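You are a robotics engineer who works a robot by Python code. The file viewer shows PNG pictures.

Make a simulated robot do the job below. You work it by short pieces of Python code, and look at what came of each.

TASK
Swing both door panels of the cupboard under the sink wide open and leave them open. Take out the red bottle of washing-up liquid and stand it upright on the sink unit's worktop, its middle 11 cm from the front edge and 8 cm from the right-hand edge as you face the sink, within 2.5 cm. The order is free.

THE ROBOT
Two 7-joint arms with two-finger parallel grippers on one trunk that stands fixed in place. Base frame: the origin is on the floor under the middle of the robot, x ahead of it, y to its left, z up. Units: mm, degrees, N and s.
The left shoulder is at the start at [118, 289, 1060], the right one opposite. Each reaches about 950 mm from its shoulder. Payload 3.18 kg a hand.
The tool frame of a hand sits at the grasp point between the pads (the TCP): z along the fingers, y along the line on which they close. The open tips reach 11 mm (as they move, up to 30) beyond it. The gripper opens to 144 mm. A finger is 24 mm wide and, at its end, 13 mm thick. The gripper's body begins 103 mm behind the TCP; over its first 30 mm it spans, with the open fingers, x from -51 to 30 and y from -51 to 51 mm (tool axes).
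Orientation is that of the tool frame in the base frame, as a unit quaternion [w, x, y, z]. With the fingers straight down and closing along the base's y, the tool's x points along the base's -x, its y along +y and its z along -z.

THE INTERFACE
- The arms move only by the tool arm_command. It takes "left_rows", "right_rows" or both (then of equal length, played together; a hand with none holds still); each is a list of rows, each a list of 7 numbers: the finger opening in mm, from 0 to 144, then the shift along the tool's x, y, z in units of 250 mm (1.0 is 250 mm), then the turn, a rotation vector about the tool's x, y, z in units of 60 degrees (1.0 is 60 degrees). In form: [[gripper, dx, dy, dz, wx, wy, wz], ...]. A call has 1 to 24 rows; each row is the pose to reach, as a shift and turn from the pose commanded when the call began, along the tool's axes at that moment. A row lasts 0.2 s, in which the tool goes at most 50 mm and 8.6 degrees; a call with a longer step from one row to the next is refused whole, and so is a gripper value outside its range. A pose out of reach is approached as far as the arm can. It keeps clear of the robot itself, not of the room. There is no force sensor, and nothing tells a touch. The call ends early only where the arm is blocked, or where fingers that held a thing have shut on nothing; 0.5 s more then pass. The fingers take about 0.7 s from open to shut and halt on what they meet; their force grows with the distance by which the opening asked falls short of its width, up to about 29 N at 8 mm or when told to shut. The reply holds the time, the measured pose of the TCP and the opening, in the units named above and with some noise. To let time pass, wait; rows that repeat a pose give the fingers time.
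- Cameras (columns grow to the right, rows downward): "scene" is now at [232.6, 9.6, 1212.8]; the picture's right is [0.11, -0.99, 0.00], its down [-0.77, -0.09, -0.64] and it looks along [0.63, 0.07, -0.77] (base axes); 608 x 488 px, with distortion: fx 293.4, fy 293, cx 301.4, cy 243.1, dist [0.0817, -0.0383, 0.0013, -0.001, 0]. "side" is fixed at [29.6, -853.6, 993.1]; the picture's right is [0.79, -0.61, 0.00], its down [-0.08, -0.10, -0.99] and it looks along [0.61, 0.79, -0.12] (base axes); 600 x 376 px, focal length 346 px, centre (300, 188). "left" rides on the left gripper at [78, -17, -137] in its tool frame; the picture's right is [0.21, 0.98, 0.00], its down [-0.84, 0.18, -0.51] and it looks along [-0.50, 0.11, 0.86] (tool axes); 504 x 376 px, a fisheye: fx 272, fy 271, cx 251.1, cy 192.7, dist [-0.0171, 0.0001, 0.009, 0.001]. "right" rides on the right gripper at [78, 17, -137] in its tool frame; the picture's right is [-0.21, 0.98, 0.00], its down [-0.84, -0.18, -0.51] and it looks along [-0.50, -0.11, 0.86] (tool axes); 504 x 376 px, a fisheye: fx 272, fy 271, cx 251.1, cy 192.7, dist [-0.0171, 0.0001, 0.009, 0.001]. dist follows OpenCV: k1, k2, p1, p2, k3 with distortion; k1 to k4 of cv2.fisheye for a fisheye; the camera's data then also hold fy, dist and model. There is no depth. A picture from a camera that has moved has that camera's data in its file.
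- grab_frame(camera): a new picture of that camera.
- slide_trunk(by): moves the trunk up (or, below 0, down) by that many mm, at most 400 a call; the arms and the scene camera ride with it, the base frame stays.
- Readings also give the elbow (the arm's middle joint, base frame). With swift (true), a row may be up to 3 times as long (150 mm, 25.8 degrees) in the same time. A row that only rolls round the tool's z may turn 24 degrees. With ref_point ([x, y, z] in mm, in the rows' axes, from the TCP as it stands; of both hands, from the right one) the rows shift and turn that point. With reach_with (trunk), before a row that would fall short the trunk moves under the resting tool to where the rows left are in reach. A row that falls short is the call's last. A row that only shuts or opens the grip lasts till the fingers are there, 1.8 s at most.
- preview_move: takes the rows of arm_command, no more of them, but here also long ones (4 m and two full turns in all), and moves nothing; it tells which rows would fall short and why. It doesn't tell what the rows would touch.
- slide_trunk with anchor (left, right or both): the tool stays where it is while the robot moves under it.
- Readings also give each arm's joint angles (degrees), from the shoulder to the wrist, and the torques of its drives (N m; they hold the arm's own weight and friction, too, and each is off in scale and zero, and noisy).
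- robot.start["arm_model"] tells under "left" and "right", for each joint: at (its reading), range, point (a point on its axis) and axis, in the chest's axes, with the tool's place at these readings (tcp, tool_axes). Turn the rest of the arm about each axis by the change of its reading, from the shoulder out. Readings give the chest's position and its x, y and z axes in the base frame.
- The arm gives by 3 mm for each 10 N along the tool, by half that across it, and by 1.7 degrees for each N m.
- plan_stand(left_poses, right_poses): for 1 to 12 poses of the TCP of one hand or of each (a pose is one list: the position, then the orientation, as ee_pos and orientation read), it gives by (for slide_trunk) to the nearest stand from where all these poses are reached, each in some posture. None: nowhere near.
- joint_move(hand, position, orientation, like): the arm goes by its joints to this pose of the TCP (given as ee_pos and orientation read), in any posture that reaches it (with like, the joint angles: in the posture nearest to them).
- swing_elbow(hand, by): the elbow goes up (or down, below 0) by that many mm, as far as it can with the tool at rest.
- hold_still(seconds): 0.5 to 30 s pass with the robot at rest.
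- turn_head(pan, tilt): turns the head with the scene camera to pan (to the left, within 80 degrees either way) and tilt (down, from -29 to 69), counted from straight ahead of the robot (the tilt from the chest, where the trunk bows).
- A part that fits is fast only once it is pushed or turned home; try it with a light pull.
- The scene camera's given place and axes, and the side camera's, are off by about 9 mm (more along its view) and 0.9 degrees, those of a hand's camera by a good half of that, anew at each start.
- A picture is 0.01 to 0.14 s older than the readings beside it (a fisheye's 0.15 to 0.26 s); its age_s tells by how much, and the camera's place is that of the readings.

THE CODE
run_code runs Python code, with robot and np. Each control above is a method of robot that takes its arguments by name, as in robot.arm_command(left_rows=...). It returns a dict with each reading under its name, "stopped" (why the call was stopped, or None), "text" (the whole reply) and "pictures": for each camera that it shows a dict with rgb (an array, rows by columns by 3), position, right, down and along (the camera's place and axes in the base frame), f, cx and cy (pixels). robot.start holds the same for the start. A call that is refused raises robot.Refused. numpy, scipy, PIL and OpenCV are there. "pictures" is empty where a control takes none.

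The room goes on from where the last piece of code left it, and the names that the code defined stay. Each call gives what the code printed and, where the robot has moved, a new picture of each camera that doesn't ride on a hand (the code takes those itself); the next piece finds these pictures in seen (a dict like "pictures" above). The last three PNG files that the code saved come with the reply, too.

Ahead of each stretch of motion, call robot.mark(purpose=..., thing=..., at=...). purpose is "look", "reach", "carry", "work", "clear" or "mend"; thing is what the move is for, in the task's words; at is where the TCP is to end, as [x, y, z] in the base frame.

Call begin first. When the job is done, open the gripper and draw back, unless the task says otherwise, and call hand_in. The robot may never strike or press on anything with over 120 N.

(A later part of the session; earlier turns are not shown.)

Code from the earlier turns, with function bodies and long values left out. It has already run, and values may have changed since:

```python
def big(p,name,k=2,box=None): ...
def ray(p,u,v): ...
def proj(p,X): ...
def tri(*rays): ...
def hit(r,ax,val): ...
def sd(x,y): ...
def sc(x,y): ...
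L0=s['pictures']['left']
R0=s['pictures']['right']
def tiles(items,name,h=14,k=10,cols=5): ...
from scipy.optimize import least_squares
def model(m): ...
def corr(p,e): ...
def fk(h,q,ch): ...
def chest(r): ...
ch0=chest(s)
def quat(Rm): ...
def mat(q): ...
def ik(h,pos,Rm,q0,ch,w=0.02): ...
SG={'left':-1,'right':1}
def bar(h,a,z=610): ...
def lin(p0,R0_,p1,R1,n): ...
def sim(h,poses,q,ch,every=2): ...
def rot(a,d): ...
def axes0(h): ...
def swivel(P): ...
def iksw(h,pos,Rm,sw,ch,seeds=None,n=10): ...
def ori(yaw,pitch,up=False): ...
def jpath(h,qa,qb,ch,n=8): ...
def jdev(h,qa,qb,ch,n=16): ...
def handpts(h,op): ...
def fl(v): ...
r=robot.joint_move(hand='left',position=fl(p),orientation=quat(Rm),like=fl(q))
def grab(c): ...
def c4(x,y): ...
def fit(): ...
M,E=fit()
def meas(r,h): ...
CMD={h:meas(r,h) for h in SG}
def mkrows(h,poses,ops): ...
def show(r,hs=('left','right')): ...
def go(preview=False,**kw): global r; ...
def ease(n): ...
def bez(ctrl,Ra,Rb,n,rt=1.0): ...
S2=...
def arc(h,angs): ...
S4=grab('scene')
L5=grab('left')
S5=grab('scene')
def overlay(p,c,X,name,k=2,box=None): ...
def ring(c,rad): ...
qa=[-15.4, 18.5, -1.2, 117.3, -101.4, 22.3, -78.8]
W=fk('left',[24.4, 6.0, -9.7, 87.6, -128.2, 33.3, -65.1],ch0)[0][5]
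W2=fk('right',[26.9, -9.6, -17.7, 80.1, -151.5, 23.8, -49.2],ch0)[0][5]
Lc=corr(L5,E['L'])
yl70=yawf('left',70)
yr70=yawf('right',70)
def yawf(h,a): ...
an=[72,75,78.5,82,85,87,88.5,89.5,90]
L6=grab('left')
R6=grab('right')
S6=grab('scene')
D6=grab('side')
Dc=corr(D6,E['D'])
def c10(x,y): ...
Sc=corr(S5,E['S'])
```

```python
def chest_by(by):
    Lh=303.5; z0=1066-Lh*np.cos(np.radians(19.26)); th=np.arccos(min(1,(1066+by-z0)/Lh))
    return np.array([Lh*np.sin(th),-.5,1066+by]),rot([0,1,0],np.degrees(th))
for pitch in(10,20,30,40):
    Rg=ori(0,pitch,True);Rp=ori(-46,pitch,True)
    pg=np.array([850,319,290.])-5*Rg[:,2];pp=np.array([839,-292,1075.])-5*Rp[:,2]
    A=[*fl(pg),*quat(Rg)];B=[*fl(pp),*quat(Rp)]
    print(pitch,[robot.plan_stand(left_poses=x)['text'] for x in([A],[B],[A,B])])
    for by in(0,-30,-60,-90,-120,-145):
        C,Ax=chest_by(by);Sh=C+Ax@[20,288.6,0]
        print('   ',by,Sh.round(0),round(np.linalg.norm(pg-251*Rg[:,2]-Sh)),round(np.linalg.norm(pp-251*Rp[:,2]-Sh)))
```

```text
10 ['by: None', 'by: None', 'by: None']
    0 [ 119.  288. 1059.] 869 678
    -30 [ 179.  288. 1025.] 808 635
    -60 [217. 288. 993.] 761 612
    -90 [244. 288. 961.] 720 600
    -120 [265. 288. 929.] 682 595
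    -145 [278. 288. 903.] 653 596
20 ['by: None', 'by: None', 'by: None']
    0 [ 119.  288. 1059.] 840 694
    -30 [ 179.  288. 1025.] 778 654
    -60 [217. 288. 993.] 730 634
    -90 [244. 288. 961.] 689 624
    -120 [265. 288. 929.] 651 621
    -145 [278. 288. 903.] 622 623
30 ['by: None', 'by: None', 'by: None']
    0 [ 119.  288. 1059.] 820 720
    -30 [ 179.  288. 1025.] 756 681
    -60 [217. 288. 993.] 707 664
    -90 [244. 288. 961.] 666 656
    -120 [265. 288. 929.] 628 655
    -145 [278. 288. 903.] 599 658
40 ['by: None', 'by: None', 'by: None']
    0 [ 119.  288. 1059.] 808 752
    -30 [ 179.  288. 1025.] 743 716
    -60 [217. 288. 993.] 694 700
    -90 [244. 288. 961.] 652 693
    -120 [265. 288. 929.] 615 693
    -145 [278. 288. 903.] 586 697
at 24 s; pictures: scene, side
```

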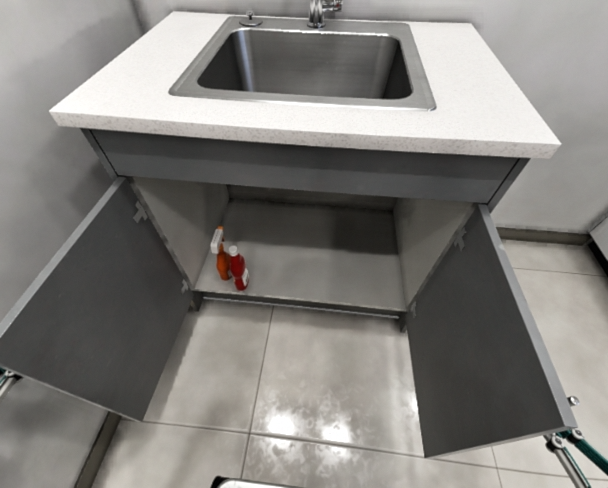

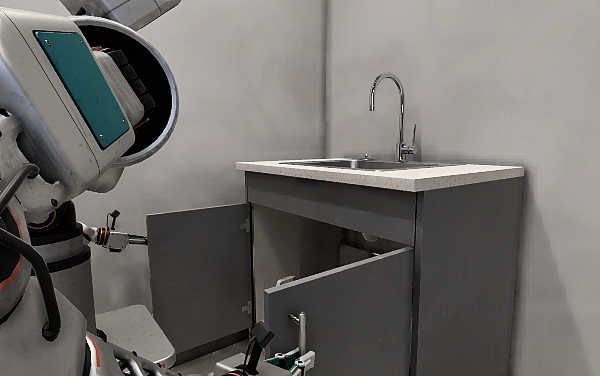

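```python
print(r['chest position'],r['chest axes'])
print([hit(ray(Dc,38,214),1,y) for y in(-40,-70,-100)])
def ps(p,Rm,h='left'): return robot.plan_stand(**{h+'_poses':[[*fl(p),*quat(Rm)]]})['text']
for x in(500,600,700,750,800,840):
    print(x,[(z,ps([x,319,z],ori(0,35,True))) for z in(290,350,450,600)])
for y in(0,-100,-200,-250,-290): print(y,[ps([835,y,1075],ori(-40,p_,True)) for p_ in(0,20,35)])
```

```text
[99.2, 0.0, 1066.6] [[0.9444, 0.0, -0.3288], [0.0, 1.0, 0.0], [0.3288, 0.0, 0.9444]]
[array([ 24. , -40. , 861.7]), array([ 24.2, -70. , 866.6]), array([  24.4, -100. ,  871.5])]
500 [(290, 'by: -100.0'), (350, 'by: -100.0'), (450, 'by: 0.0'), (600, 'by: 0.0')]
600 [(290, 'by: -100.0'), (350, 'by: -100.0'), (450, 'by: 0.0'), (600, 'by: 0.0')]
700 [(290, 'by: -100.0'), (350, 'by: -100.0'), (450, 'by: -100.0'), (600, 'by: 0.0')]
750 [(290, 'by: -100.0'), (350, 'by: -100.0'), (450, 'by: -100.0'), (600, 'by: 0.0')]
800 [(290, 'by: -100.0'), (350, 'by: -100.0'), (450, 'by: -100.0'), (600, 'by: -100.0')]
840 [(290, 'by: None'), (350, 'by: -100.0'), (450, 'by: -100.0'), (600, 'by: -100.0')]
0 ['by: 0.0', 'by: 0.0', 'by: -100.0']
-100 ['by: -100.0', 'by: -100.0', 'by: -100.0']
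-200 ['by: -100.0', 'by: -100.0', 'by: -100.0']
-250 ['by: -100.0', 'by: None', 'by: None']
-290 ['by: None', 'by: None', 'by: None']
at 24 s; pictures: scene, side
```

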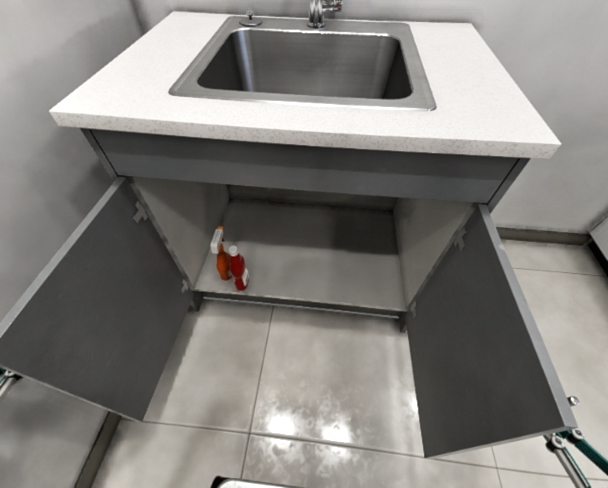

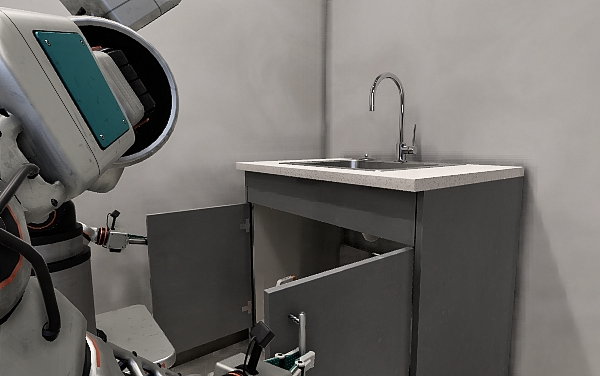

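```python
import time
t0=time.time()
W=[]
for yaw,pitch in((0,60),(0,35),(0,10),(-35,10),(35,10),(-25,40)):
    Rm=ori(yaw,pitch,True); d=Rm[:,2]; lo,hi=880,1080; o=np.array([180,289,1000.])
    for _ in range(6):
        m=(lo+hi)/2
        if 'None' in ps(o+m*d,Rm): hi=m
        else: lo=m
    W.append(o+((lo+hi)/2-251)*d); print(yaw,pitch,lo,ps(o+lo*d,Rm))
W=np.array(W)
f=least_squares(lambda x:np.linalg.norm(W-[x[0],288.6,x[1]],axis=1)-x[2],[180,1000,700]);print(f.x,f.fun)
f=least_squares(lambda x:np.linalg.norm(W-[x[0],288.6,x[1]],axis=1)-703,[180,1000]);print(f.x,f.fun,time.time()-t0)
```

```text
0 60 961.25 by: -100.0
0 35 945.625 by: -100.0
0 10 926.875 by: -100.0
-35 10 926.875 by: -100.0
35 10 926.875 by: -100.0
-25 40 948.75 by: -100.0
[176.9 954.2 673.6] [ 0.5 -0.   0.5 -0.3  0.1 -0.7]
[146.3 966.9] [-1.5  3.3  2.9 -3.1 -2.7 -0.1] 5.5104804039001465
at 24 s; pictures: scene, side
```

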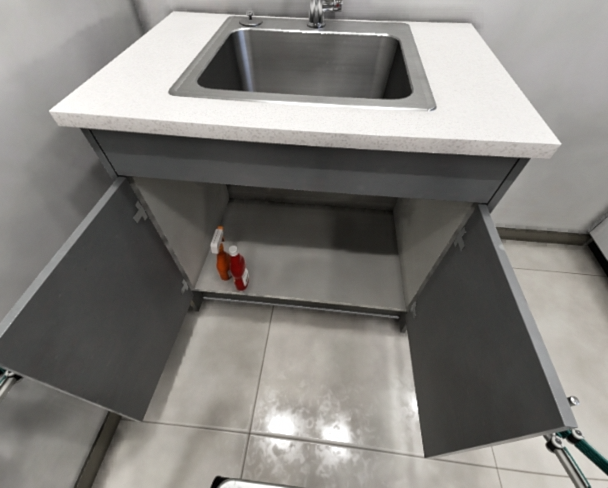

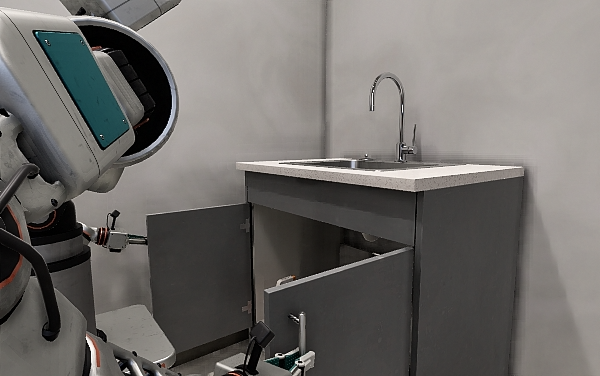

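```python
for pitch in(0,10,20):
  for z in(1030,1070):
    out=[]
    for yaw in(-40,-50,-60,-70,-80):
        lo,hi=-100,-360
        for _ in range(6):
            m=(lo+hi)/2
            if 'None' in ps([833,m,z],ori(yaw,pitch,True)): hi=m
            else: lo=m
        out.append((yaw,round(lo)))
    print(pitch,z,out)
chB=(np.array([184,0,921.]),rot([0,1,0],45))
for pitch in(10,15,20):
  for yaw in(-42,-50,-58):
    Rm=ori(yaw,pitch,True)
    q,e=ik('left',np.array([839,-292,1060.])-10*Rm[:,2],Rm,np.array([150,60,-90,50,-90,40,0.]),chB,w=np.array([0,.02,0,0,0,0,0])+1e-4);print(pitch,yaw,q,e.round(1),fk('left',q,chB)[0][3])
```

```text
0 1030 [(-40, -287), (-50, -307), (-60, -307), (-70, -295), (-80, -226)]
0 1070 [(-40, -287), (-50, -299), (-60, -303), (-70, -283), (-80, -210)]
10 1030 [(-40, -279), (-50, -295), (-60, -299), (-70, -267), (-80, -206)]
10 1070 [(-40, -275), (-50, -287), (-60, -291), (-70, -258), (-80, -181)]
20 1030 [(-40, -258), (-50, -275), (-60, -275), (-70, -238), (-80, -161)]
20 1070 [(-40, -250), (-50, -271), (-60, -254), (-70, -214), (-80, -124)]
10 -42 [ 158.1  -11.3  -88.8   59.3 -138.7   41.2   49.2] 0.0 [ 520.6  186.6 1044.9]
10 -50 [ 156.7   -8.9  -88.4   58.1 -122.9   31.5   36.3] 0.0 [ 527.5  201.7 1038.9]
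10 -58 [156.4  -7.9 -89.8  53.9 -92.7  24.    9.5] 0.0 [ 529.8  207.5 1036.8]
15 -42 [ 162.   -13.2  -91.8   54.5 -123.6   41.6   39.7] 0.0 [ 508.2  175.4 1063.5]
15 -50 [ 159.6  -10.9  -89.7   53.1 -109.    35.1   23.7] 0.0 [ 517.8  189.3 1053.2]
15 -58 [158.5 -10.2 -90.   48.6 -84.   31.4  -1.5] 0.0 [ 521.5  193.2 1047.5]
20 -42 [ 162.8  -15.8  -90.    47.9 -114.    46.5   26.8] 0.0 [ 500.3  159.5 1066.5]
20 -50 [161.6 -13.8 -90.   46.4 -98.3  40.9  11.4] 0.0 [ 507.6  171.7 1061.9]
20 -58 [160.4 -13.6 -90.   41.3 -78.4  39.8 -11. ] 0.0 [ 511.2  172.7 1055.3]
at 24 s; pictures: scene, side
```

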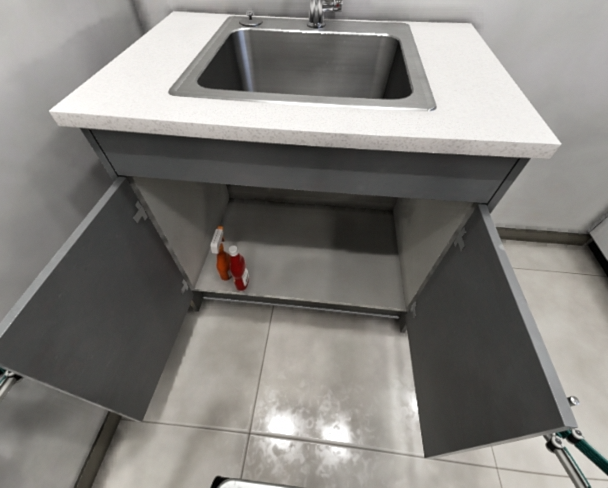

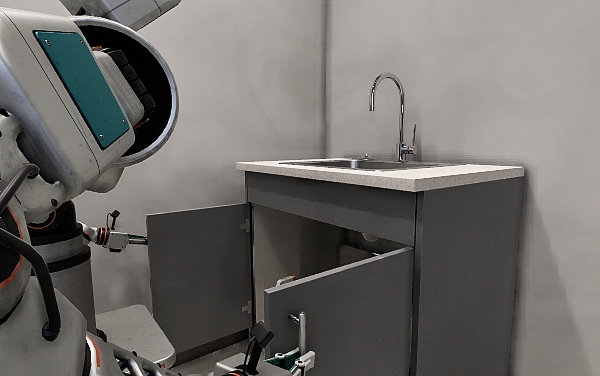

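```python
from scipy.interpolate import PchipInterpolator, CubicSpline
def path(wps,vmax=44,acc=14,wmax=7,cubic=False):
    w=np.array(wps,float); k=vmax/wmax
    d=np.r_[0,np.cumsum(np.maximum(np.linalg.norm(np.diff(w[:,:3],axis=0),axis=1),k*np.linalg.norm(np.diff(w[:,3:5],axis=0),axis=1)))]
    c=(CubicSpline(d,w,bc_type='natural') if cubic else PchipInterpolator(d,w))(np.linspace(0,d[-1],800))
    L=np.r_[0,np.cumsum(np.maximum(np.linalg.norm(np.diff(c[:,:3],axis=0),axis=1),k*np.linalg.norm(np.diff(c[:,3:5],axis=0),axis=1)))]
    n=1
    while True:
        i=np.arange(n); v=np.minimum(vmax,acc*np.minimum(i+.8,n-i-.2))
        if v.sum()>=L[-1]: break
        n+=1
    e=np.cumsum(v)/v.sum()*L[-1]; X=np.array([np.interp(e,L,c[:,j]) for j in range(6)]).T
    return [(x[:3],ori(x[3],x[4],True)) for x in X],[float(np.clip(round(x[5]),0,144)) for x in X]
pl=CMD['left'][0];pr=CMD['right'][0]
PL,OL=path([[*pl,-2.5,15,27],[335,551,613,-3,14,27],[288,540,611,-9,12,27],[278,485,604,-17,9,27],[315,405,592,-20,6,27],[430,338,565,-15,6,60],[620,312,490,-6,10,70]])
PR,OR=path([[*pr,22,15,34],[335,-409,622,22,15,34],[280,-450,625,18,17,34]],vmax=30)
PL=[CMD['left']]+PL;OL=[27]+OL;PR=[CMD['right']]+PR;OR=[34]+OR
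PR+=[PR[-1]]*(len(PL)-len(PR));OR+=[OR[-1]]*(len(PL)-len(OR))
BOX={'Ldoor':([338,492,150],[790,512,734]),'Rdoor':([338,-352,150],[790,-331,734]),'wall':([-900,643,0],[1400,700,2000]),'top':([729,-372,881],[1352,532,910]),'apron':([770,-370,733],[790,530,881])}
def bd(X,b): return np.linalg.norm(np.maximum(0,np.maximum(np.array(b[0])-X,X-np.array(b[1]))),axis=-1)
def simc(h,poses,ops,q,ch,every=1):
    q=np.array(q,float)
    for i,((p,Rm),o) in enumerate(zip(poses,ops)):
        q,e=ik(h,p,Rm,q,ch); P,T=fk(h,q,ch); H=handpts(h,o)@T.T+P[-1]
        t=np.linspace(0,1,8)[:,None]; F=P[3]*(1-t)+P[5]*t; U=P[1]*(1-t*.7)+P[3]*t*.7
        cl={k:(round(bd(H,b).min()),round(min(bd(F,b).min()-68,bd(U,b).min()-110))) for k,b in BOX.items()}
        if i%every==0 or i==len(poses)-1: print(i,p.round(0),'q',q.round(0),'elb',P[3].round(0),'e',round(e),{k:v for k,v in cl.items() if min(v)<60})
    return q
print(len(PL))
simc('left',PL,OL,r['left_joint angles'],chest(r));simc('right',PR[:8],OR[:8],r['right_joint angles'],chest(r),2)
go(preview=True,left=(PL,OL),right=(PR,OR))
```

```text
17
0 [375. 549. 613.] q [ -28.   12.   36.  107.  -65.   38. -109.] elb [-125.  382.  803.] e 0 {'Ldoor': (0, 142), 'wall': (34, 15)}
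1 [364. 550. 613.] q [ -29.   11.   37.  106.  -64.   40. -111.] elb [-129.  376.  806.] e 0 {'Ldoor': (1, 154), 'wall': (33, 14)}
2 [339. 551. 613.] q [ -31.    9.   39.  105.  -63.   45. -116.] elb [-139.  364.  812.] e 0 {'Ldoor': (11, 179), 'wall': (31, 12)}
3 [300. 546. 612.] q [ -33.    8.   42.  102.  -61.   55. -125.] elb [-151.  358.  823.] e 0 {'Ldoor': (10, 219), 'wall': (24, 2)}
4 [282. 520. 608.] q [ -35.    9.   40.   99.  -59.   64. -134.] elb [-156.  366.  831.] e 0 {'Ldoor': (27, 236), 'wall': (28, -1)}
5 [279. 477. 603.] q [ -35.    8.   36.   99.  -60.   68. -139.] elb [-158.  356.  830.] e 0 {'Ldoor': (22, 231), 'wall': (57, 24)}
6 [293. 436. 598.] q [ -34.    6.   33.  101.  -62.   67. -141.] elb [-153.  341.  821.] e 0 {'Ldoor': (41, 212), 'wall': (92, 56)}
7 [318. 401. 591.] q [ -31.    4.   29.  103.  -64.   64. -140.] elb [-144.  326.  808.] e 0 {'Ldoor': (55, 186)}
8 [352. 373. 583.] q [ -28.    1.   26.  104.  -66.   58. -137.] elb [-129.  311.  792.] e 0 {}
9 [389. 352. 575.] q [ -24.   -0.   22.  104.  -68.   52. -135.] elb [-109.  298.  774.] e 0 {}
10 [429. 338. 565.] q [ -19.   -1.   19.  102.  -68.   45. -133.] elb [-84. 291. 756.] e 0 {}
11 [470. 329. 552.] q [ -13.   -2.   18.   99.  -70.   41. -132.] elb [-53. 284. 737.] e 0 {}
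12 [511. 321. 538.] q [  -8.   -3.   16.   95.  -71.   37. -130.] elb [-19. 277. 722.] e 0 {}
13 [551. 316. 521.] q [  -1.   -4.   15.   89.  -72.   33. -130.] elb [ 18. 270. 709.] e 0 {}
14 [587. 313. 505.] q [   4.   -5.   15.   83.  -70.   30. -132.] elb [ 53. 267. 701.] e 0 {}
15 [610. 312. 495.] q [   8.   -5.   15.   79.  -69.   28. -133.] elb [ 77. 265. 698.] e 0 {}
16 [620. 312. 490.] q [  10.   -5.   15.   77.  -68.   28. -134.] elb [ 88. 265. 697.] e 0 {}
0 [ 377. -392.  613.] q [ -40.   59.   -7.  115. -116.  -38.   -9.] elb [ -31. -599.  937.] e 0 {'Rdoor': (1, 160)}
2 [ 348. -403.  620.] q [ -48.   60.   -4.  115. -116.  -44.   -6.] elb [ -37. -604.  961.] e 0 {'Rdoor': (11, 189)}
4 [ 304. -429.  624.] q [ -58.   60.    1.  114. -116.  -52.   -1.] elb [ -50. -606.  991.] e 0 {'Rdoor': (41, 239)}
6 [ 280. -450.  625.] q [ -63.   57.    6.  114. -119.  -52.    2.] elb [ -74. -595. 1004.] e 0 {}
7 [ 280. -450.  625.] q [ -63.   57.    6.  114. -119.  -52.    2.] elb [ -74. -595. 1004.] e 0 {}
every row is in reach
at 24 s; pictures: scene, side
```

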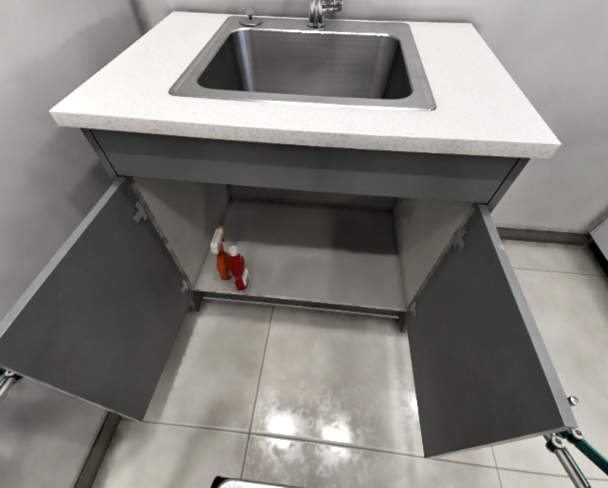

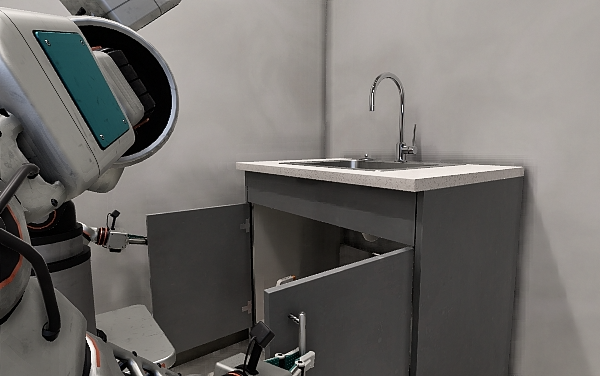

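```python
PL,OL=path([[*pl,-2.5,15,26],[335,550.5,613,-2,14,26],[286,542,611,-2,12,26],[274,485,604,-9,9,26],[312,402,592,-16,6,26],[430,336,565,-15,6,60],[620,312,495,-8,10,70]])
PR,OR=path([[*pr,22,15,34],[335,-409,616,22,16,34],[285,-450,610,20,20,34]],vmax=30)
PL=[CMD['left']]+PL;OL=[26]+OL;PR=[CMD['right']]+PR;OR=[34]+OR
PR+=[PR[-1]]*(len(PL)-len(PR));OR+=[OR[-1]]*(len(PL)-len(OR))
simc('left',PL[:8],OL[:8],r['left_joint angles'],chest(r))
if go(preview=True,left=(PL,OL),right=(PR,OR))=='every row is in reach':
    robot.mark(purpose='clear',thing='handles of both door panels',at=fl(PL[-1][0]))
    go(left=(PL,OL),right=(PR,OR))
    L7=grab('left');S7=grab('scene');big(L7,'a.png',2)
```

```text
0 [375. 549. 613.] q [ -28.   12.   36.  107.  -65.   38. -109.] elb [-125.  382.  803.] e 0 {'Ldoor': (0, 142), 'wall': (34, 15)}
1 [364. 550. 613.] q [ -29.   11.   37.  106.  -64.   39. -111.] elb [-130.  376.  806.] e 0 {'Ldoor': (1, 153), 'wall': (34, 15)}
2 [339. 550. 613.] q [ -31.    8.   39.  106.  -63.   43. -115.] elb [-140.  360.  811.] e 0 {'Ldoor': (11, 179), 'wall': (34, 16)}
3 [300. 547. 612.] q [ -33.    5.   42.  105.  -60.   50. -123.] elb [-153.  338.  820.] e 0 {'Ldoor': (11, 217), 'wall': (38, 20)}
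4 [277. 516. 608.] q [ -34.    2.   41.  103.  -60.   58. -132.] elb [-160.  319.  825.] e 0 {'Ldoor': (31, 240), 'wall': (58, 37)}
5 [275. 472. 602.] q [ -35.    1.   38.  103.  -60.   63. -137.] elb [-162.  312.  826.] e 0 {'Ldoor': (28, 239), 'wall': (84, 58)}
6 [291. 432. 597.] q [ -33.   -0.   34.  103.  -63.   65. -140.] elb [-155.  306.  818.] e 0 {'Ldoor': (44, 221)}
7 [316. 397. 591.] q [ -31.   -2.   31.  104.  -66.   63. -139.] elb [-144.  293.  805.] e 0 {}
every row is in reach
stopped: None clock 28.4 chest [100.7, -0.5, 1066.8] [-145.0, 224.0]
left [622.1 313.1 492.8] dp [ 2.1  1.1 -2.2] dr [-0.1 -0.1 -0.1] w 68.9 
   q [9.6, -1.7, 11.9, 76.7, -65.3, 27.2, -133.9] elb [90.6, 286.6, 696.2] tq [5.42, 1.3, -0.59, 12.21, 0.22, 0.64, 0.02]
right [ 284.  -450.4  609.3] dp [-1.  -0.4 -0.7] dr [ 0.1 -0.1  0. ] w 33.9 
   q [-62.5, 61.5, 3.5, 112.4, -115.3, -51.4, -0.2] elb [-44.1, -607.1, 1002.7] tq [-7.07, 3.24, 2.76, 3.77, -0.16, -1.42, -0.02]
at 28 s; pictures: scene, side, a.png
```

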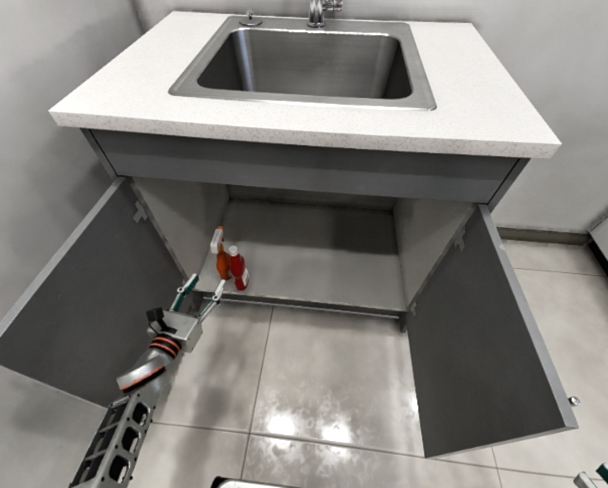

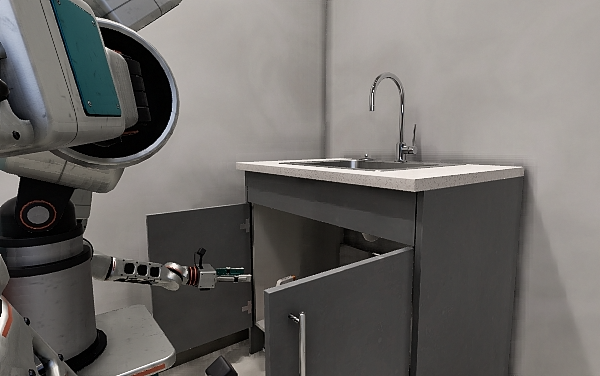

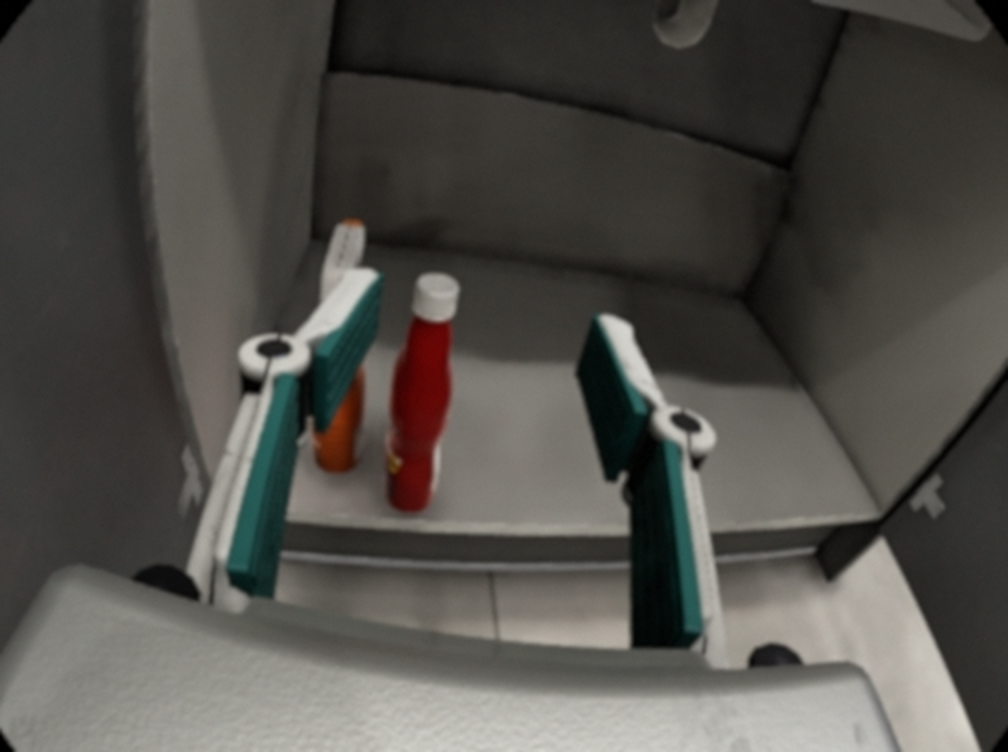

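```python
robot.mark(purpose='reach',thing='red bottle of washing-up liquid',at=[622,313,348])
r=robot.slide_trunk(by=-145)
print(r['text'])
CMD={h:meas(r,h) for h in SG}
L8=grab('left');S8=grab('scene');big(L8,'a.png',2);big(S8,'b.png',2)
```

```text
clock: 30.0
left_ee_pos: [622.7, 312.3, 419.9]
left_orientation: [0.046, 0.764, -0.054, 0.641]
left_gripper_width: 68.9
left_joint angles: [17.9, -1.8, 11.5, 85.2, -65.1, 26.8, -132.3]
left_joint torques: [3.19, 0.42, 0.35, 11.81, 0.35, 0.71, -0.04]
left_elbow: [84.0, 283.1, 621.0]
left hand out of reach, approached as far as the arm can: row 1 (row 1: the arm would meet the robot's body; short by 70.0 mm and 0.0 degrees)
right_ee_pos: [283.6, -449.5, 535.4]
right_orientation: [-0.1, 0.807, 0.142, 0.565]
right_gripper_width: 33.9
right_joint angles: [-52.4, 59.2, 3.7, 111.7, -117.5, -58.3, 2.3]
right_joint torques: [-8.51, -0.61, 1.53, 2.92, -0.25, -1.42, -0.03]
right_elbow: [-16.1, -602.1, 942.1]
trunk travel left (down, up): [-70.0, 300.0]
chest position: [152.5, 0.9, 989.8]
chest axes: [[0.8106, 0.0, -0.5855], [0.0, 1.0, 0.0], [0.5855, 0.0, 0.8106]]
head pan, tilt: [6.5, 50.5]
at 30 s; pictures: scene, side, a.png, b.png
```

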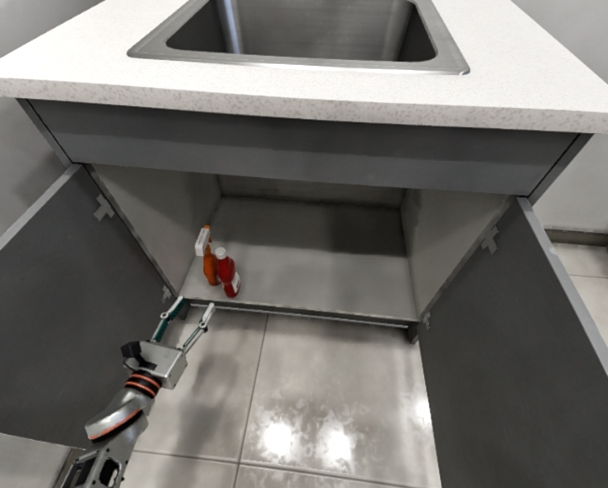

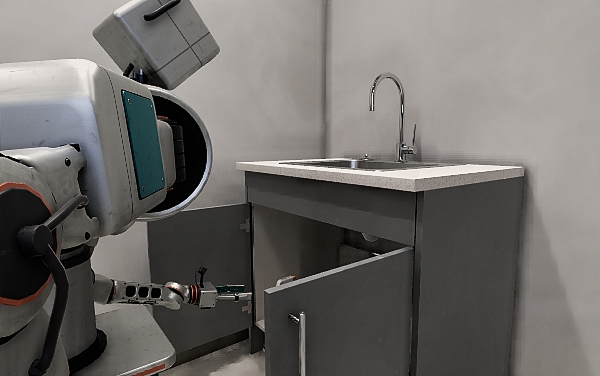

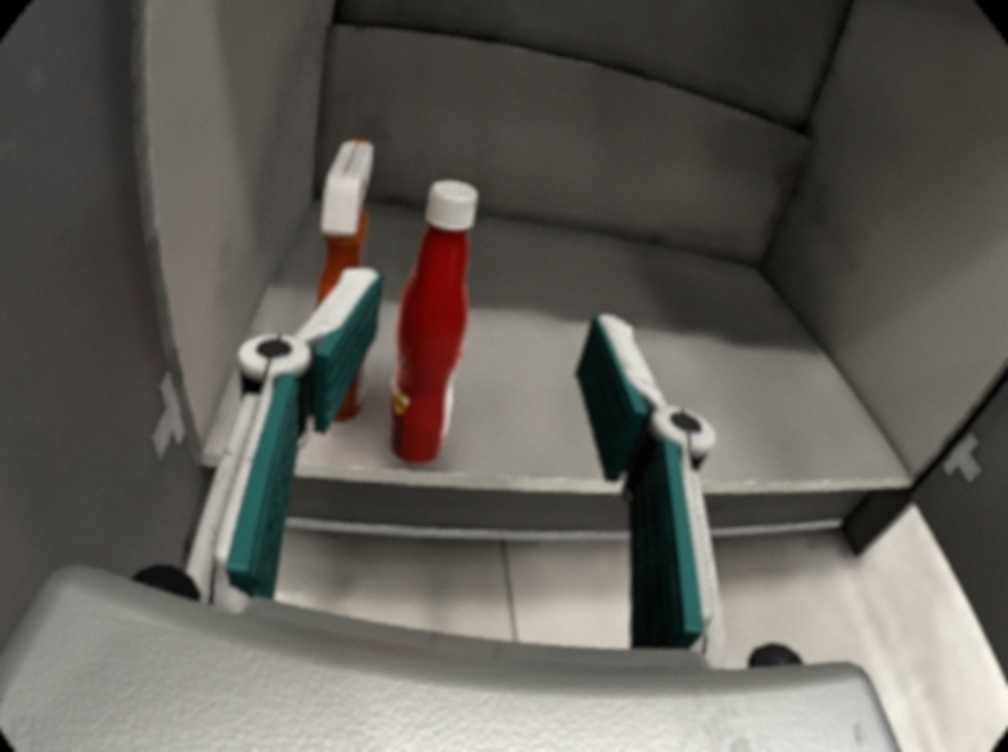

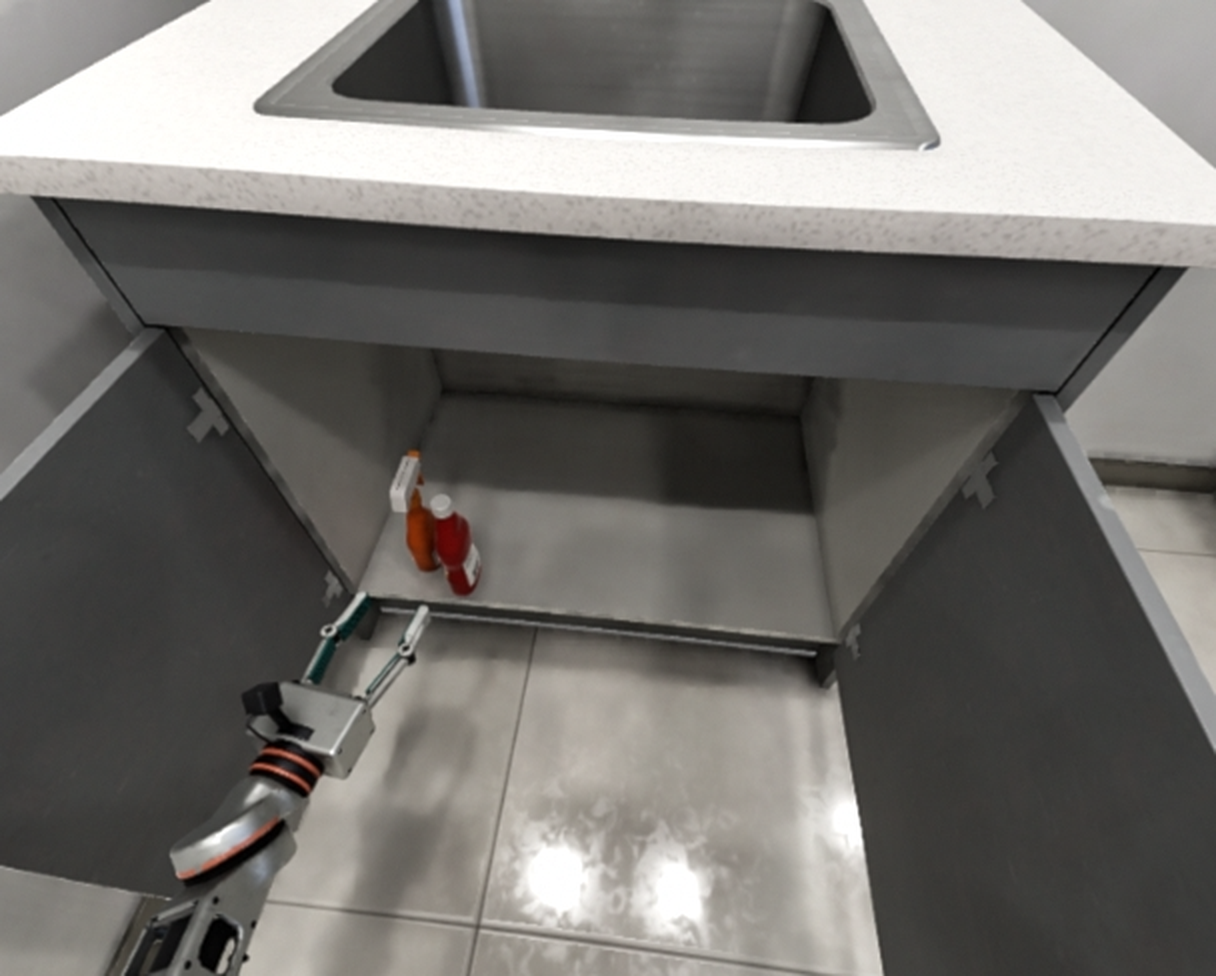

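```python
l7,l8,s7,s8=corr(L7,E['L']),corr(L8,E['L']),corr(S5,E['S']),corr(S8,E['S'])
cap=tri(ray(l7,*sc(437,285)),ray(l8,*sc(453,191)),ray(s7,*c10(432,340)),ray(s8,*sc(441,503)));print('cap',cap)
print('base front',tri(ray(l7,*sc(409,511)),ray(l8,*sc(415,462)),ray(s7,*c10(503,755)),ray(s8,*sc(461,595))))
print('spray base',tri(ray(l7,*sc(335,472)),ray(s7,*c10(345,655)),ray(s8,*sc(424,572))))
print('spray head back',tri(ray(l8,*sc(340,234)),ray(s7,*c10(245,383)),ray(s8,*sc(399,511))))
print('nozzle',tri(ray(l7,*sc(353,222)),ray(l8,*sc(359,142)),ray(s7,*c10(305,110)),ray(s8,*sc(413,452))))
print('floor corner',tri(ray(l7,*sc(880,515)),ray(l8,*sc(912,484)),ray(s8,*sc(836,641))))
cx=cap[0][0]
for a,b in(((428,205),(476,211)),((419,258),(467,264)),((401,305),(467,313)),((398,340),(462,348)),((392,385),(453,393))): print(hit(ray(l8,*sc(*a)),0,cx),hit(ray(l8,*sc(*b)),0,cx))
print('wheel',tri(ray(corr(L0,E['L']),*sc(513,65)),ray(corr(R0,E['R']),*sc(648,37))))
big(L8,'a.png',6,(140,60,270,245));big(S8,'b.png',10,(180,215,270,305))
Rg=ori(0,17,True)
go(preview=True,left=([(np.array([740,315,330.]),Rg),(np.array([830,315,300.]),Rg)],69))
```

```text
cap (array([831.5, 308.9, 391.2]), [1.5, 0.3, 1.8, 0.3])
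base front (array([792.4, 308.5, 172.5]), [2.1, 1.9, 2.8, 1.4])
spray base (array([825.9, 381. , 182.1]), [3.0, 1.5, 1.8])
spray head back (array([835.5, 383.4, 351.7]), [4.3, 2.2, 2.2])
nozzle (array([933.1, 383.1, 386.4]), [3.1, 0.8, 3.5, 2.2])
floor corner (array([ 778.9, -335.3,  166.2]), [2.0, 4.3, 4.6])
[831.5 323.1 379.1] [831.5 291.3 379.3]
[831.5 323.6 338.6] [831.5 289.9 338.2]
[831.5 331.8 298. ] [831.5 282.7 297. ]
[831.5 331.  265.7] [831.5 280.9 263.8]
[831.5 331.9 218.8] [831.5 280.7 215.7]
wheel (array([236.7, 190.1, 217.9]), [1.6, 1.6])
left hand would fall short: row 2 (row 2: the arm would meet the robot's body; short by 52.0 mm and 0.0 degrees; the last pose is in reach with the trunk moved by -50.0 mm; with reach_with the robot looks for a place from which the rows are in reach)
at 30 s; pictures: scene, side, a.png, b.png
```

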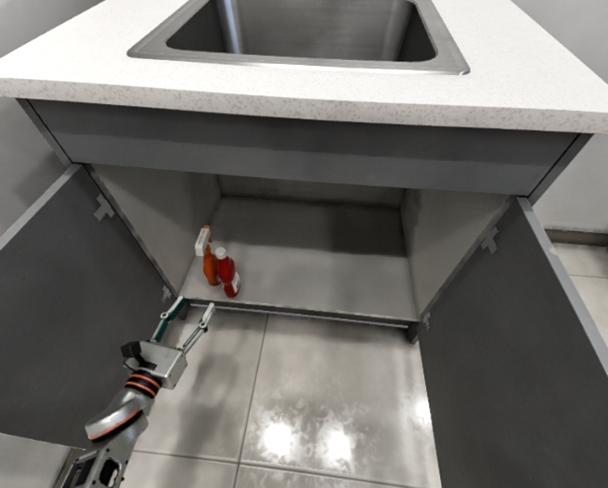

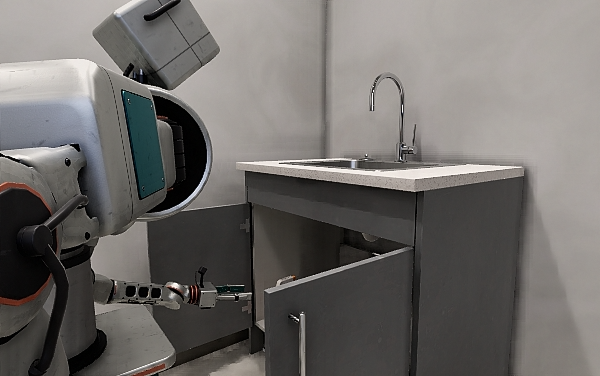

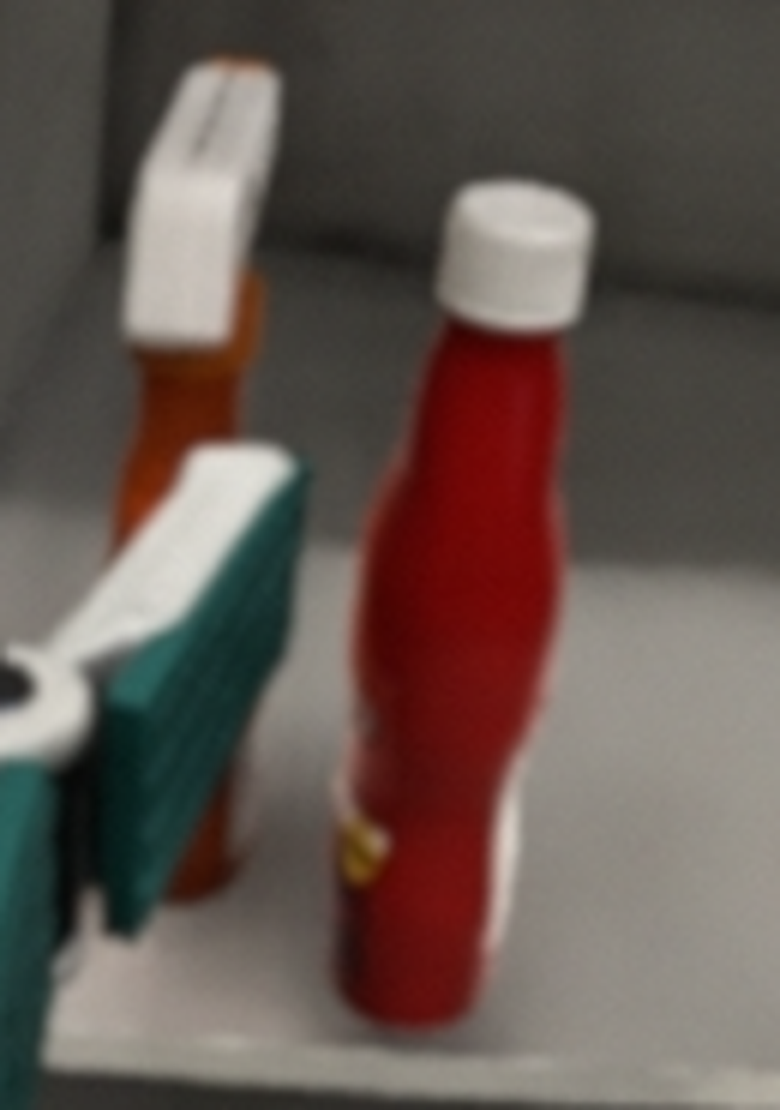

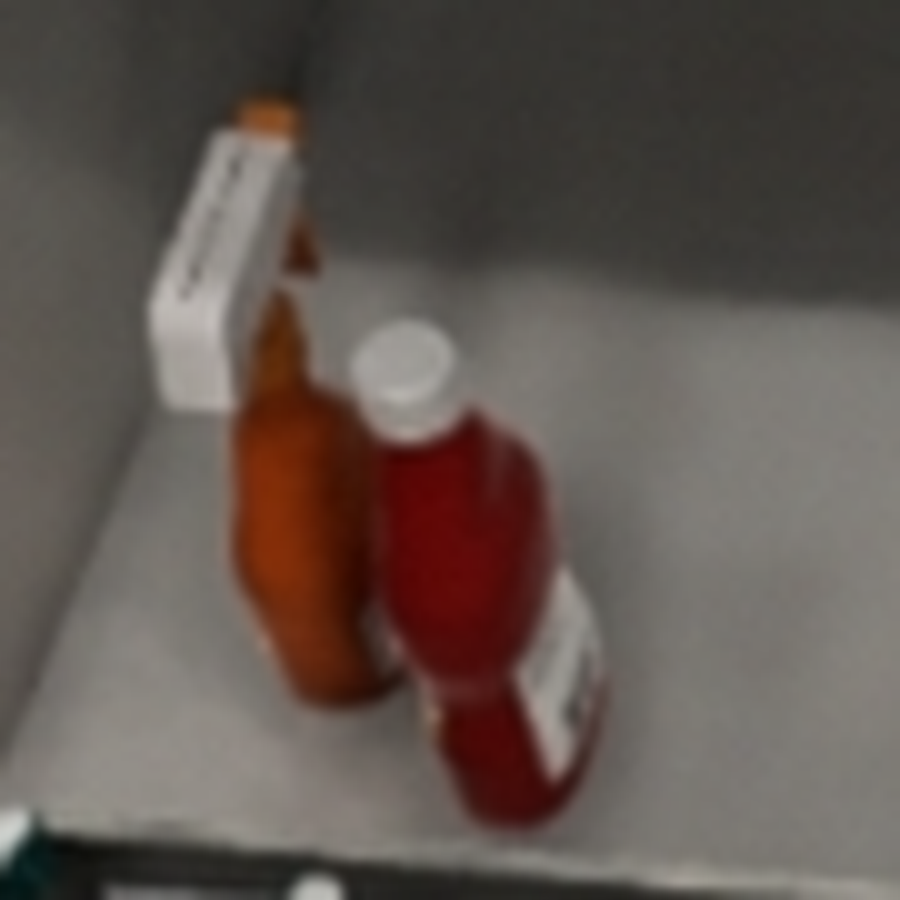

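```python
def chest_by(by):
    th=19.3+(-by)*16.5/75
    return np.array([23+215*np.sin(np.radians(th+1.4)),0,1066+by]),rot([0,1,0],th)
BOT=np.array([831.5,307.5,287])
for by in(-145,):
  chB=chest_by(by)
  for pitch,yaw in((18,0),(18,-8),(24,-4)):
    Rg=ori(yaw,pitch,True)
    for sw in(-100,-80,-60,-30,0):
        for q in iksw('left',BOT-6*Rg[:,2],Rg,sw,chB,[np.array([70,10,-sw-90,40,a,b,c]) for a,b,c in((0,20,-170),(40,20,160),(-140,-20,0),(140,-20,0))]): print(pitch,yaw,sw,q.round(0),fk('left',q,chB)[0][3].round(0))
  for pitch in(18,24):
    Rp=ori(-52,pitch,True)
    for sw in(-60,-30,0,20):
        for q in iksw('left',np.array([839,-292,1027.])-6*Rp[:,2],Rp,sw,chB,[np.array([150,-10,-sw-90,40,a,b,c]) for a,b,c in((-120,40,0),(60,-40,170),(60,-40,-170))]): print('place',pitch,sw,q.round(0),fk('left',q,chB)[0][3].round(0))
```

```text
18 0 -100 [  63.   -3.   10.   50.  -40.   14. -155.] [309. 278. 555.]
18 0 -100 [ 63.  -3.  10.  50. 147. -14.  32.] [309. 278. 555.]
18 0 -80 [ 63.   6.  -8.  50.  21.  13. 162.] [308. 319. 556.]
18 0 -80 [  63.    6.   -8.   50. -152.  -13.  -12.] [308. 319. 556.]
18 0 -60 [ 65.  13. -27.  50.  61.  21. 135.] [319. 359. 565.]
18 0 -60 [  65.   13.  -27.   50. -108.  -21.  -35.] [319. 359. 565.]
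18 0 -30 [ 74.  22. -57.  50.  88.  36. 127.] [354. 403. 592.]
18 0 -30 [ 74.  22. -57.  50. -73. -36. -35.] [354. 403. 592.]
18 0 0 [ 86.  26. -90.  50. 106.  50. 129.] [403. 419. 627.]
18 0 0 [ 86.  26. -90.  50. -48. -50. -24.] [403. 419. 627.]
18 -8 -100 [  64.    0.   11.   49.  -68.   23. -133.] [314. 296. 557.]
18 -8 -100 [ 64.   0.  11.  49. 124. -23.  58.] [314. 296. 557.]
18 -8 -80 [  63.    8.   -7.   49.  -26.   16. -154.] [313. 336. 559.]
18 -8 -80 [ 63.   8.  -7.  49. 161. -16.  34.] [313. 336. 559.]
18 -8 -60 [ 66.  16. -26.  49.  26.  16. 170.] [322. 374. 570.]
18 -8 -60 [  66.   16.  -26.   49. -145.  -17.   -1.] [322. 374. 570.]
18 -8 -30 [ 74.  25. -57.  49.  71.  29. 145.] [355. 416. 597.]
18 -8 -30 [ 74.  25. -57.  49. -94. -29. -20.] [355. 416. 597.]
18 -8 0 [ 87.  28. -90.  49.  94.  44. 142.] [401. 432. 631.]
18 -8 0 [ 87.  28. -90.  49. -63. -44. -16.] [401. 432. 631.]
24 -4 -100 [  62.   -2.   10.   56. -103.   13.  -93.] [304. 283. 553.]
24 -4 -100 [ 62.  -2.  10.  56.  84. -13.  94.] [304. 283. 553.]
24 -4 -80 [ 62.   7.  -8.  56. -88.   2. -84.] [302. 331. 556.]
24 -4 -80 [62.  7. -8. 56. 93. -2. 97.] [302. 331. 556.]
24 -4 -60 [ 64.  16. -26.  56.  94.  10. 107.] [314. 376. 567.]
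24 -4 -60 [ 64.  16. -26.  56. -81. -10. -68.] [314. 376. 567.]
24 -4 -30 [ 74.  26. -56.  56. 104.  26. 116.] [352. 426. 600.]
24 -4 -30 [ 74.  26. -56.  56. -63. -26. -51.] [352. 426. 600.]
24 -4 0 [ 88.  30. -90.  56. 114.  41. 125.] [406. 444. 642.]
24 -4 0 [ 88.  30. -90.  56. -45. -41. -33.] [406. 444. 642.]
place 18 -60 [ 140.  -21.  -42.   55. -155.   65.   -7.] [539. 139. 920.]
place 18 -60 [ 140.  -21.  -42.   55.   60.  -65. -151.] [539. 139. 920.]
place 18 -30 [ 151.  -13.  -66.   55. -132.   52.    9.] [547. 178. 976.]
place 18 -30 [ 151.  -13.  -66.   55.   75.  -52. -144.] [547. 178. 976.]
place 18 0 [ 164.  -10.  -90.   55. -107.   36.   20.] [ 532.  192. 1041.]
place 18 0 [ 164.  -10.  -90.   55.   92.  -36. -142.] [ 532.  192. 1041.]
place 24 -30 [ 155.  -16.  -65.   47. -126.   58.   -0.] [535. 159. 997.]
place 24 -30 [ 155.  -16.  -65.   47.   85.  -58. -149.] [535. 158. 997.]
place 24 0 [166. -14. -90.  47. -96.  44.   6.] [ 520.  170. 1051.]
place 24 0 [ 166.  -14.  -90.   47.  107.  -44. -151.] [ 520.  170. 1051.]
at 30 s; pictures: none, as the robot has not moved
```

```python
YG,PG=-12,18
Rg=ori(YG,PG,True); pg=BOT-6*Rg[:,2]; pre=pg-100*Rg[:,2]; print(pg,pre)
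P1,O1=path([[*CMD['left'][0],-8,10,69],[*(pre+[0,0,70]),YG-2,PG,69]],vmax=35)
q=simc('left',P1,O1,r['left_joint angles'],chest(r))
for by in(-100,-125,-145):
    q=sim('left',[(pre+[0,0,145+by],P1[-1][1])],q,chest_by(by))
q=sim('left',lin(pre,P1[-1][1],pg,Rg,4),q,chest_by(-145),1)
go(preview=True,left=(P1,O1))
print('--probe')
for tgt in([622,312,330],[622,312,270],[560,312,300],[622,250,420],[622,200,420],[622,250,330]):
    ps_=lin(*CMD['left'],np.array(tgt,float),CMD['left'][1],10); t=go(preview=True,left=(ps_,69)); sim('left',ps_,r['left_joint angles'],chest(r),5)
```

```text
[825.9 308.7 288.9] [732.9 328.5 319.8]
0 [631. 314. 418.] q [  19.   -1.   10.   84.  -65.   26. -131.] elb [ 94. 291. 620.] e 0 {}
1 [651. 316. 412.] q [  22.    2.    8.   82.  -66.   23. -127.] elb [112. 308. 618.] e 0 {}
2 [678. 320. 405.] q [  26.    6.    5.   78.  -67.   21. -122.] elb [139. 330. 616.] e 0 {'Ldoor': (83, 57)}
3 [705. 324. 397.] q [  31.   10.    1.   73.  -68.   19. -117.] elb [169. 350. 618.] e 0 {'Ldoor': (74, 48)}
4 [724. 327. 392.] q [  35.   12.   -2.   69.  -68.   18. -114.] elb [192. 362. 621.] e 0 {'Ldoor': (68, 41)}
5 [733. 328. 390.] q [  36.   13.   -3.   67.  -68.   18. -113.] elb [202. 367. 623.] e 0 {'Ldoor': (65, 38)}
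[733. 328. 365.] q [  39.   12.   -2.   70.  -70.   18. -112.] elb [202. 366. 596.] wr [501. 386. 442.] err 0.0
[733. 328. 340.] q [  42.   12.   -1.   73.  -72.   19. -110.] elb [201. 365. 569.] wr [501. 386. 417.] err 0.0
[733. 328. 320.] q [  45.   12.   -1.   74.  -73.   19. -109.] elb [200. 365. 548.] wr [501. 386. 397.] err 0.0
[756. 324. 312.] q [  49.   10.    0.   69.  -72.   20. -113.] elb [226. 352. 546.] wr [524. 379. 390.] err 0.0
[779. 319. 304.] q [  54.    8.    2.   63.  -72.   21. -117.] elb [254. 338. 547.] wr [547. 372. 382.] err 0.0
[803. 314. 297.] q [  59.    5.    4.   56.  -71.   23. -123.] elb [285. 325. 550.] wr [570. 365. 374.] err 0.0
[826. 309. 289.] q [  64.    3.    8.   47.  -69.   26. -131.] elb [319. 313. 559.] wr [592. 358. 366.] err 0.0
every row is in reach
--probe
every row is in reach
[622. 312. 375.] q [  23.   -4.   16.   73.  -62.   36. -145.] elb [116. 271. 617.] wr [378. 347. 419.] err 0.0
[622. 312. 330.] q [  29.   -6.   23.   58.  -64.   46. -156.] elb [155. 265. 614.] wr [377. 347. 374.] err 0.0
left hand would fall short: row 10 (row 10: the arm would meet the robot's body; short by 16.0 mm and 0.0 degrees; another posture of the arm reaches the last pose; with reach_with the robot looks for a place from which the rows are in reach)
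[622. 312. 345.] q [  27.   -5.   19.   64.  -61.   42. -153.] elb [140. 269. 615.] wr [378. 347. 389.] err 0.0
[622. 312. 270.] q [  44.   -7.   51.   31.  -89.   66. -172.] elb [240. 270. 620.] wr [377. 348. 322.] err 6.7
every row is in reach
[591. 312. 360.] q [  20.   -5.   18.   72.  -61.   40. -150.] elb [101. 266. 620.] wr [347. 347. 404.] err 0.0
[560. 312. 300.] q [  26.   -6.   25.   53.  -63.   55. -165.] elb [133. 264. 615.] wr [315. 347. 344.] err 0.0
every row is in reach
[622. 281. 420.] q [  18.   -5.   10.   86.  -65.   25. -135.] elb [ 85. 264. 623.] wr [378. 316. 464.] err 0.0
[622. 250. 420.] q [  18.   -9.   10.   86.  -67.   25. -137.] elb [ 85. 238. 626.] wr [377. 285. 464.] err 0.0
left hand would fall short: row 7, 8, 9, 10 (row 7: the arm would meet the robot's body; short by 10.0 mm and 0.0 degrees; another posture of the arm reaches the last pose; with reach_with the robot looks for a place from which the rows are in reach)
[622. 256. 420.] q [  18.   -8.   10.   86.  -67.   25. -136.] elb [ 86. 242. 625.] wr [378. 291. 464.] err 0.0
[622. 200. 420.] q [  18.  -15.    9.   85.  -68.   25. -142.] elb [ 88. 198. 634.] wr [377. 235. 464.] err 0.0
left hand would fall short: row 9, 10 (row 9: the arm would meet the robot's body; short by 7.0 mm and 0.0 degrees; another posture of the arm reaches the last pose; with reach_with the robot looks for a place from which the rows are in reach)
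[622. 281. 375.] q [  22.   -7.   14.   74.  -61.   34. -148.] elb [113. 254. 619.] wr [378. 316. 419.] err 0.0
[622. 250. 330.] q [  28.  -10.   19.   59.  -59.   43. -163.] elb [150. 234. 618.] wr [377. 285. 374.] err 0.0
at 30 s; pictures: scene, side
```

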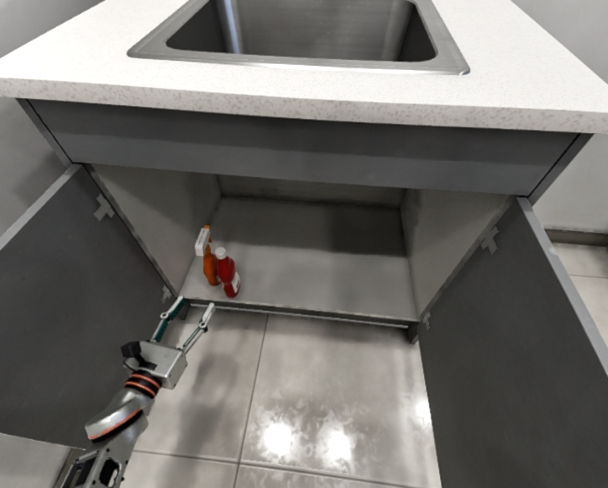

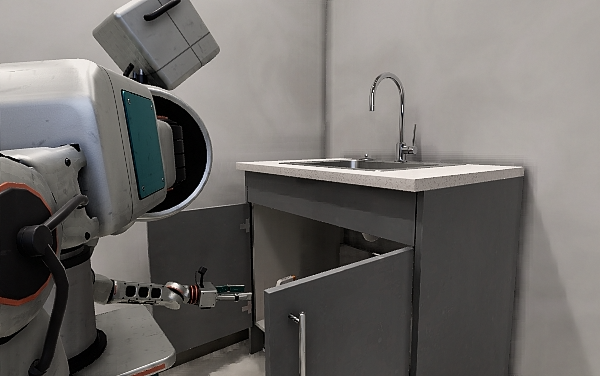

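```python
robot.mark(purpose='reach',thing='red bottle of washing-up liquid',at=fl(pre))
go(left=(P1,O1))
if not r['stopped'] and 320<r['left_elbow'][1]<400:
    r=robot.slide_trunk(by=-70); print(r['text']); CMD={h:meas(r,h) for h in SG}
L9=grab('left');S9=grab('scene');big(L9,'a.png',2);big(S9,'b.png',2)
```

```text
stopped: None clock 31.8 chest [152.4, 0.9, 989.8] [-70.0, 300.0]
left [732.3 330.9 388.5] dp [-0.6  2.4 -1.3] dr [0.  0.2 0.3] w 68.9 
   q [36.0, 12.4, -2.6, 67.8, -69.5, 18.0, -111.7] elb [201.7, 365.4, 623.9] tq [8.95, 5.05, 2.58, 11.1, 0.14, 0.29, 0.0]
right [ 283.3 -450.4  533.8] dp [-0.3 -0.9 -1.6] dr [ 0.   0.1 -0.1] w 33.9 
   q [-52.4, 59.2, 3.6, 111.7, -117.5, -58.3, 2.3] elb [-16.1, -602.1, 942.1] tq [-9.3, 0.45, 1.49, 4.02, -0.26, -1.34, -0.09]
clock: 33.4
left_ee_pos: [732.8, 329.6, 320.0]
left_orientation: [0.069, 0.803, -0.099, 0.584]
left_gripper_width: 68.9
left_joint angles: [44.6, 13.8, -3.1, 74.2, -66.8, 16.5, -112.4]
left_joint torques: [7.16, 4.32, 3.52, 11.45, 0.13, 0.44, -0.06]
left_elbow: [201.3, 373.1, 549.2]
right_ee_pos: [284.0, -449.3, 463.4]
right_orientation: [-0.101, 0.807, 0.141, 0.564]
right_gripper_width: 33.9
right_joint angles: [-40.5, 60.3, 0.1, 110.0, -114.8, -65.7, 2.4]
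right_joint torques: [-9.73, -0.48, 0.04, 2.81, -0.16, -1.53, -0.07]
right_elbow: [24.8, -605.9, 875.1]
trunk travel left (down, up): [0.0, 369.0]
chest position: [191.5, -0.7, 921.5]
chest axes: [[0.6388, 0.0, -0.7694], [0.0, 1.0, -0.0001], [0.7694, 0.0, 0.6388]]
head pan, tilt: [6.5, 50.5]
at 33 s; pictures: scene, side, a.png, b.png
```

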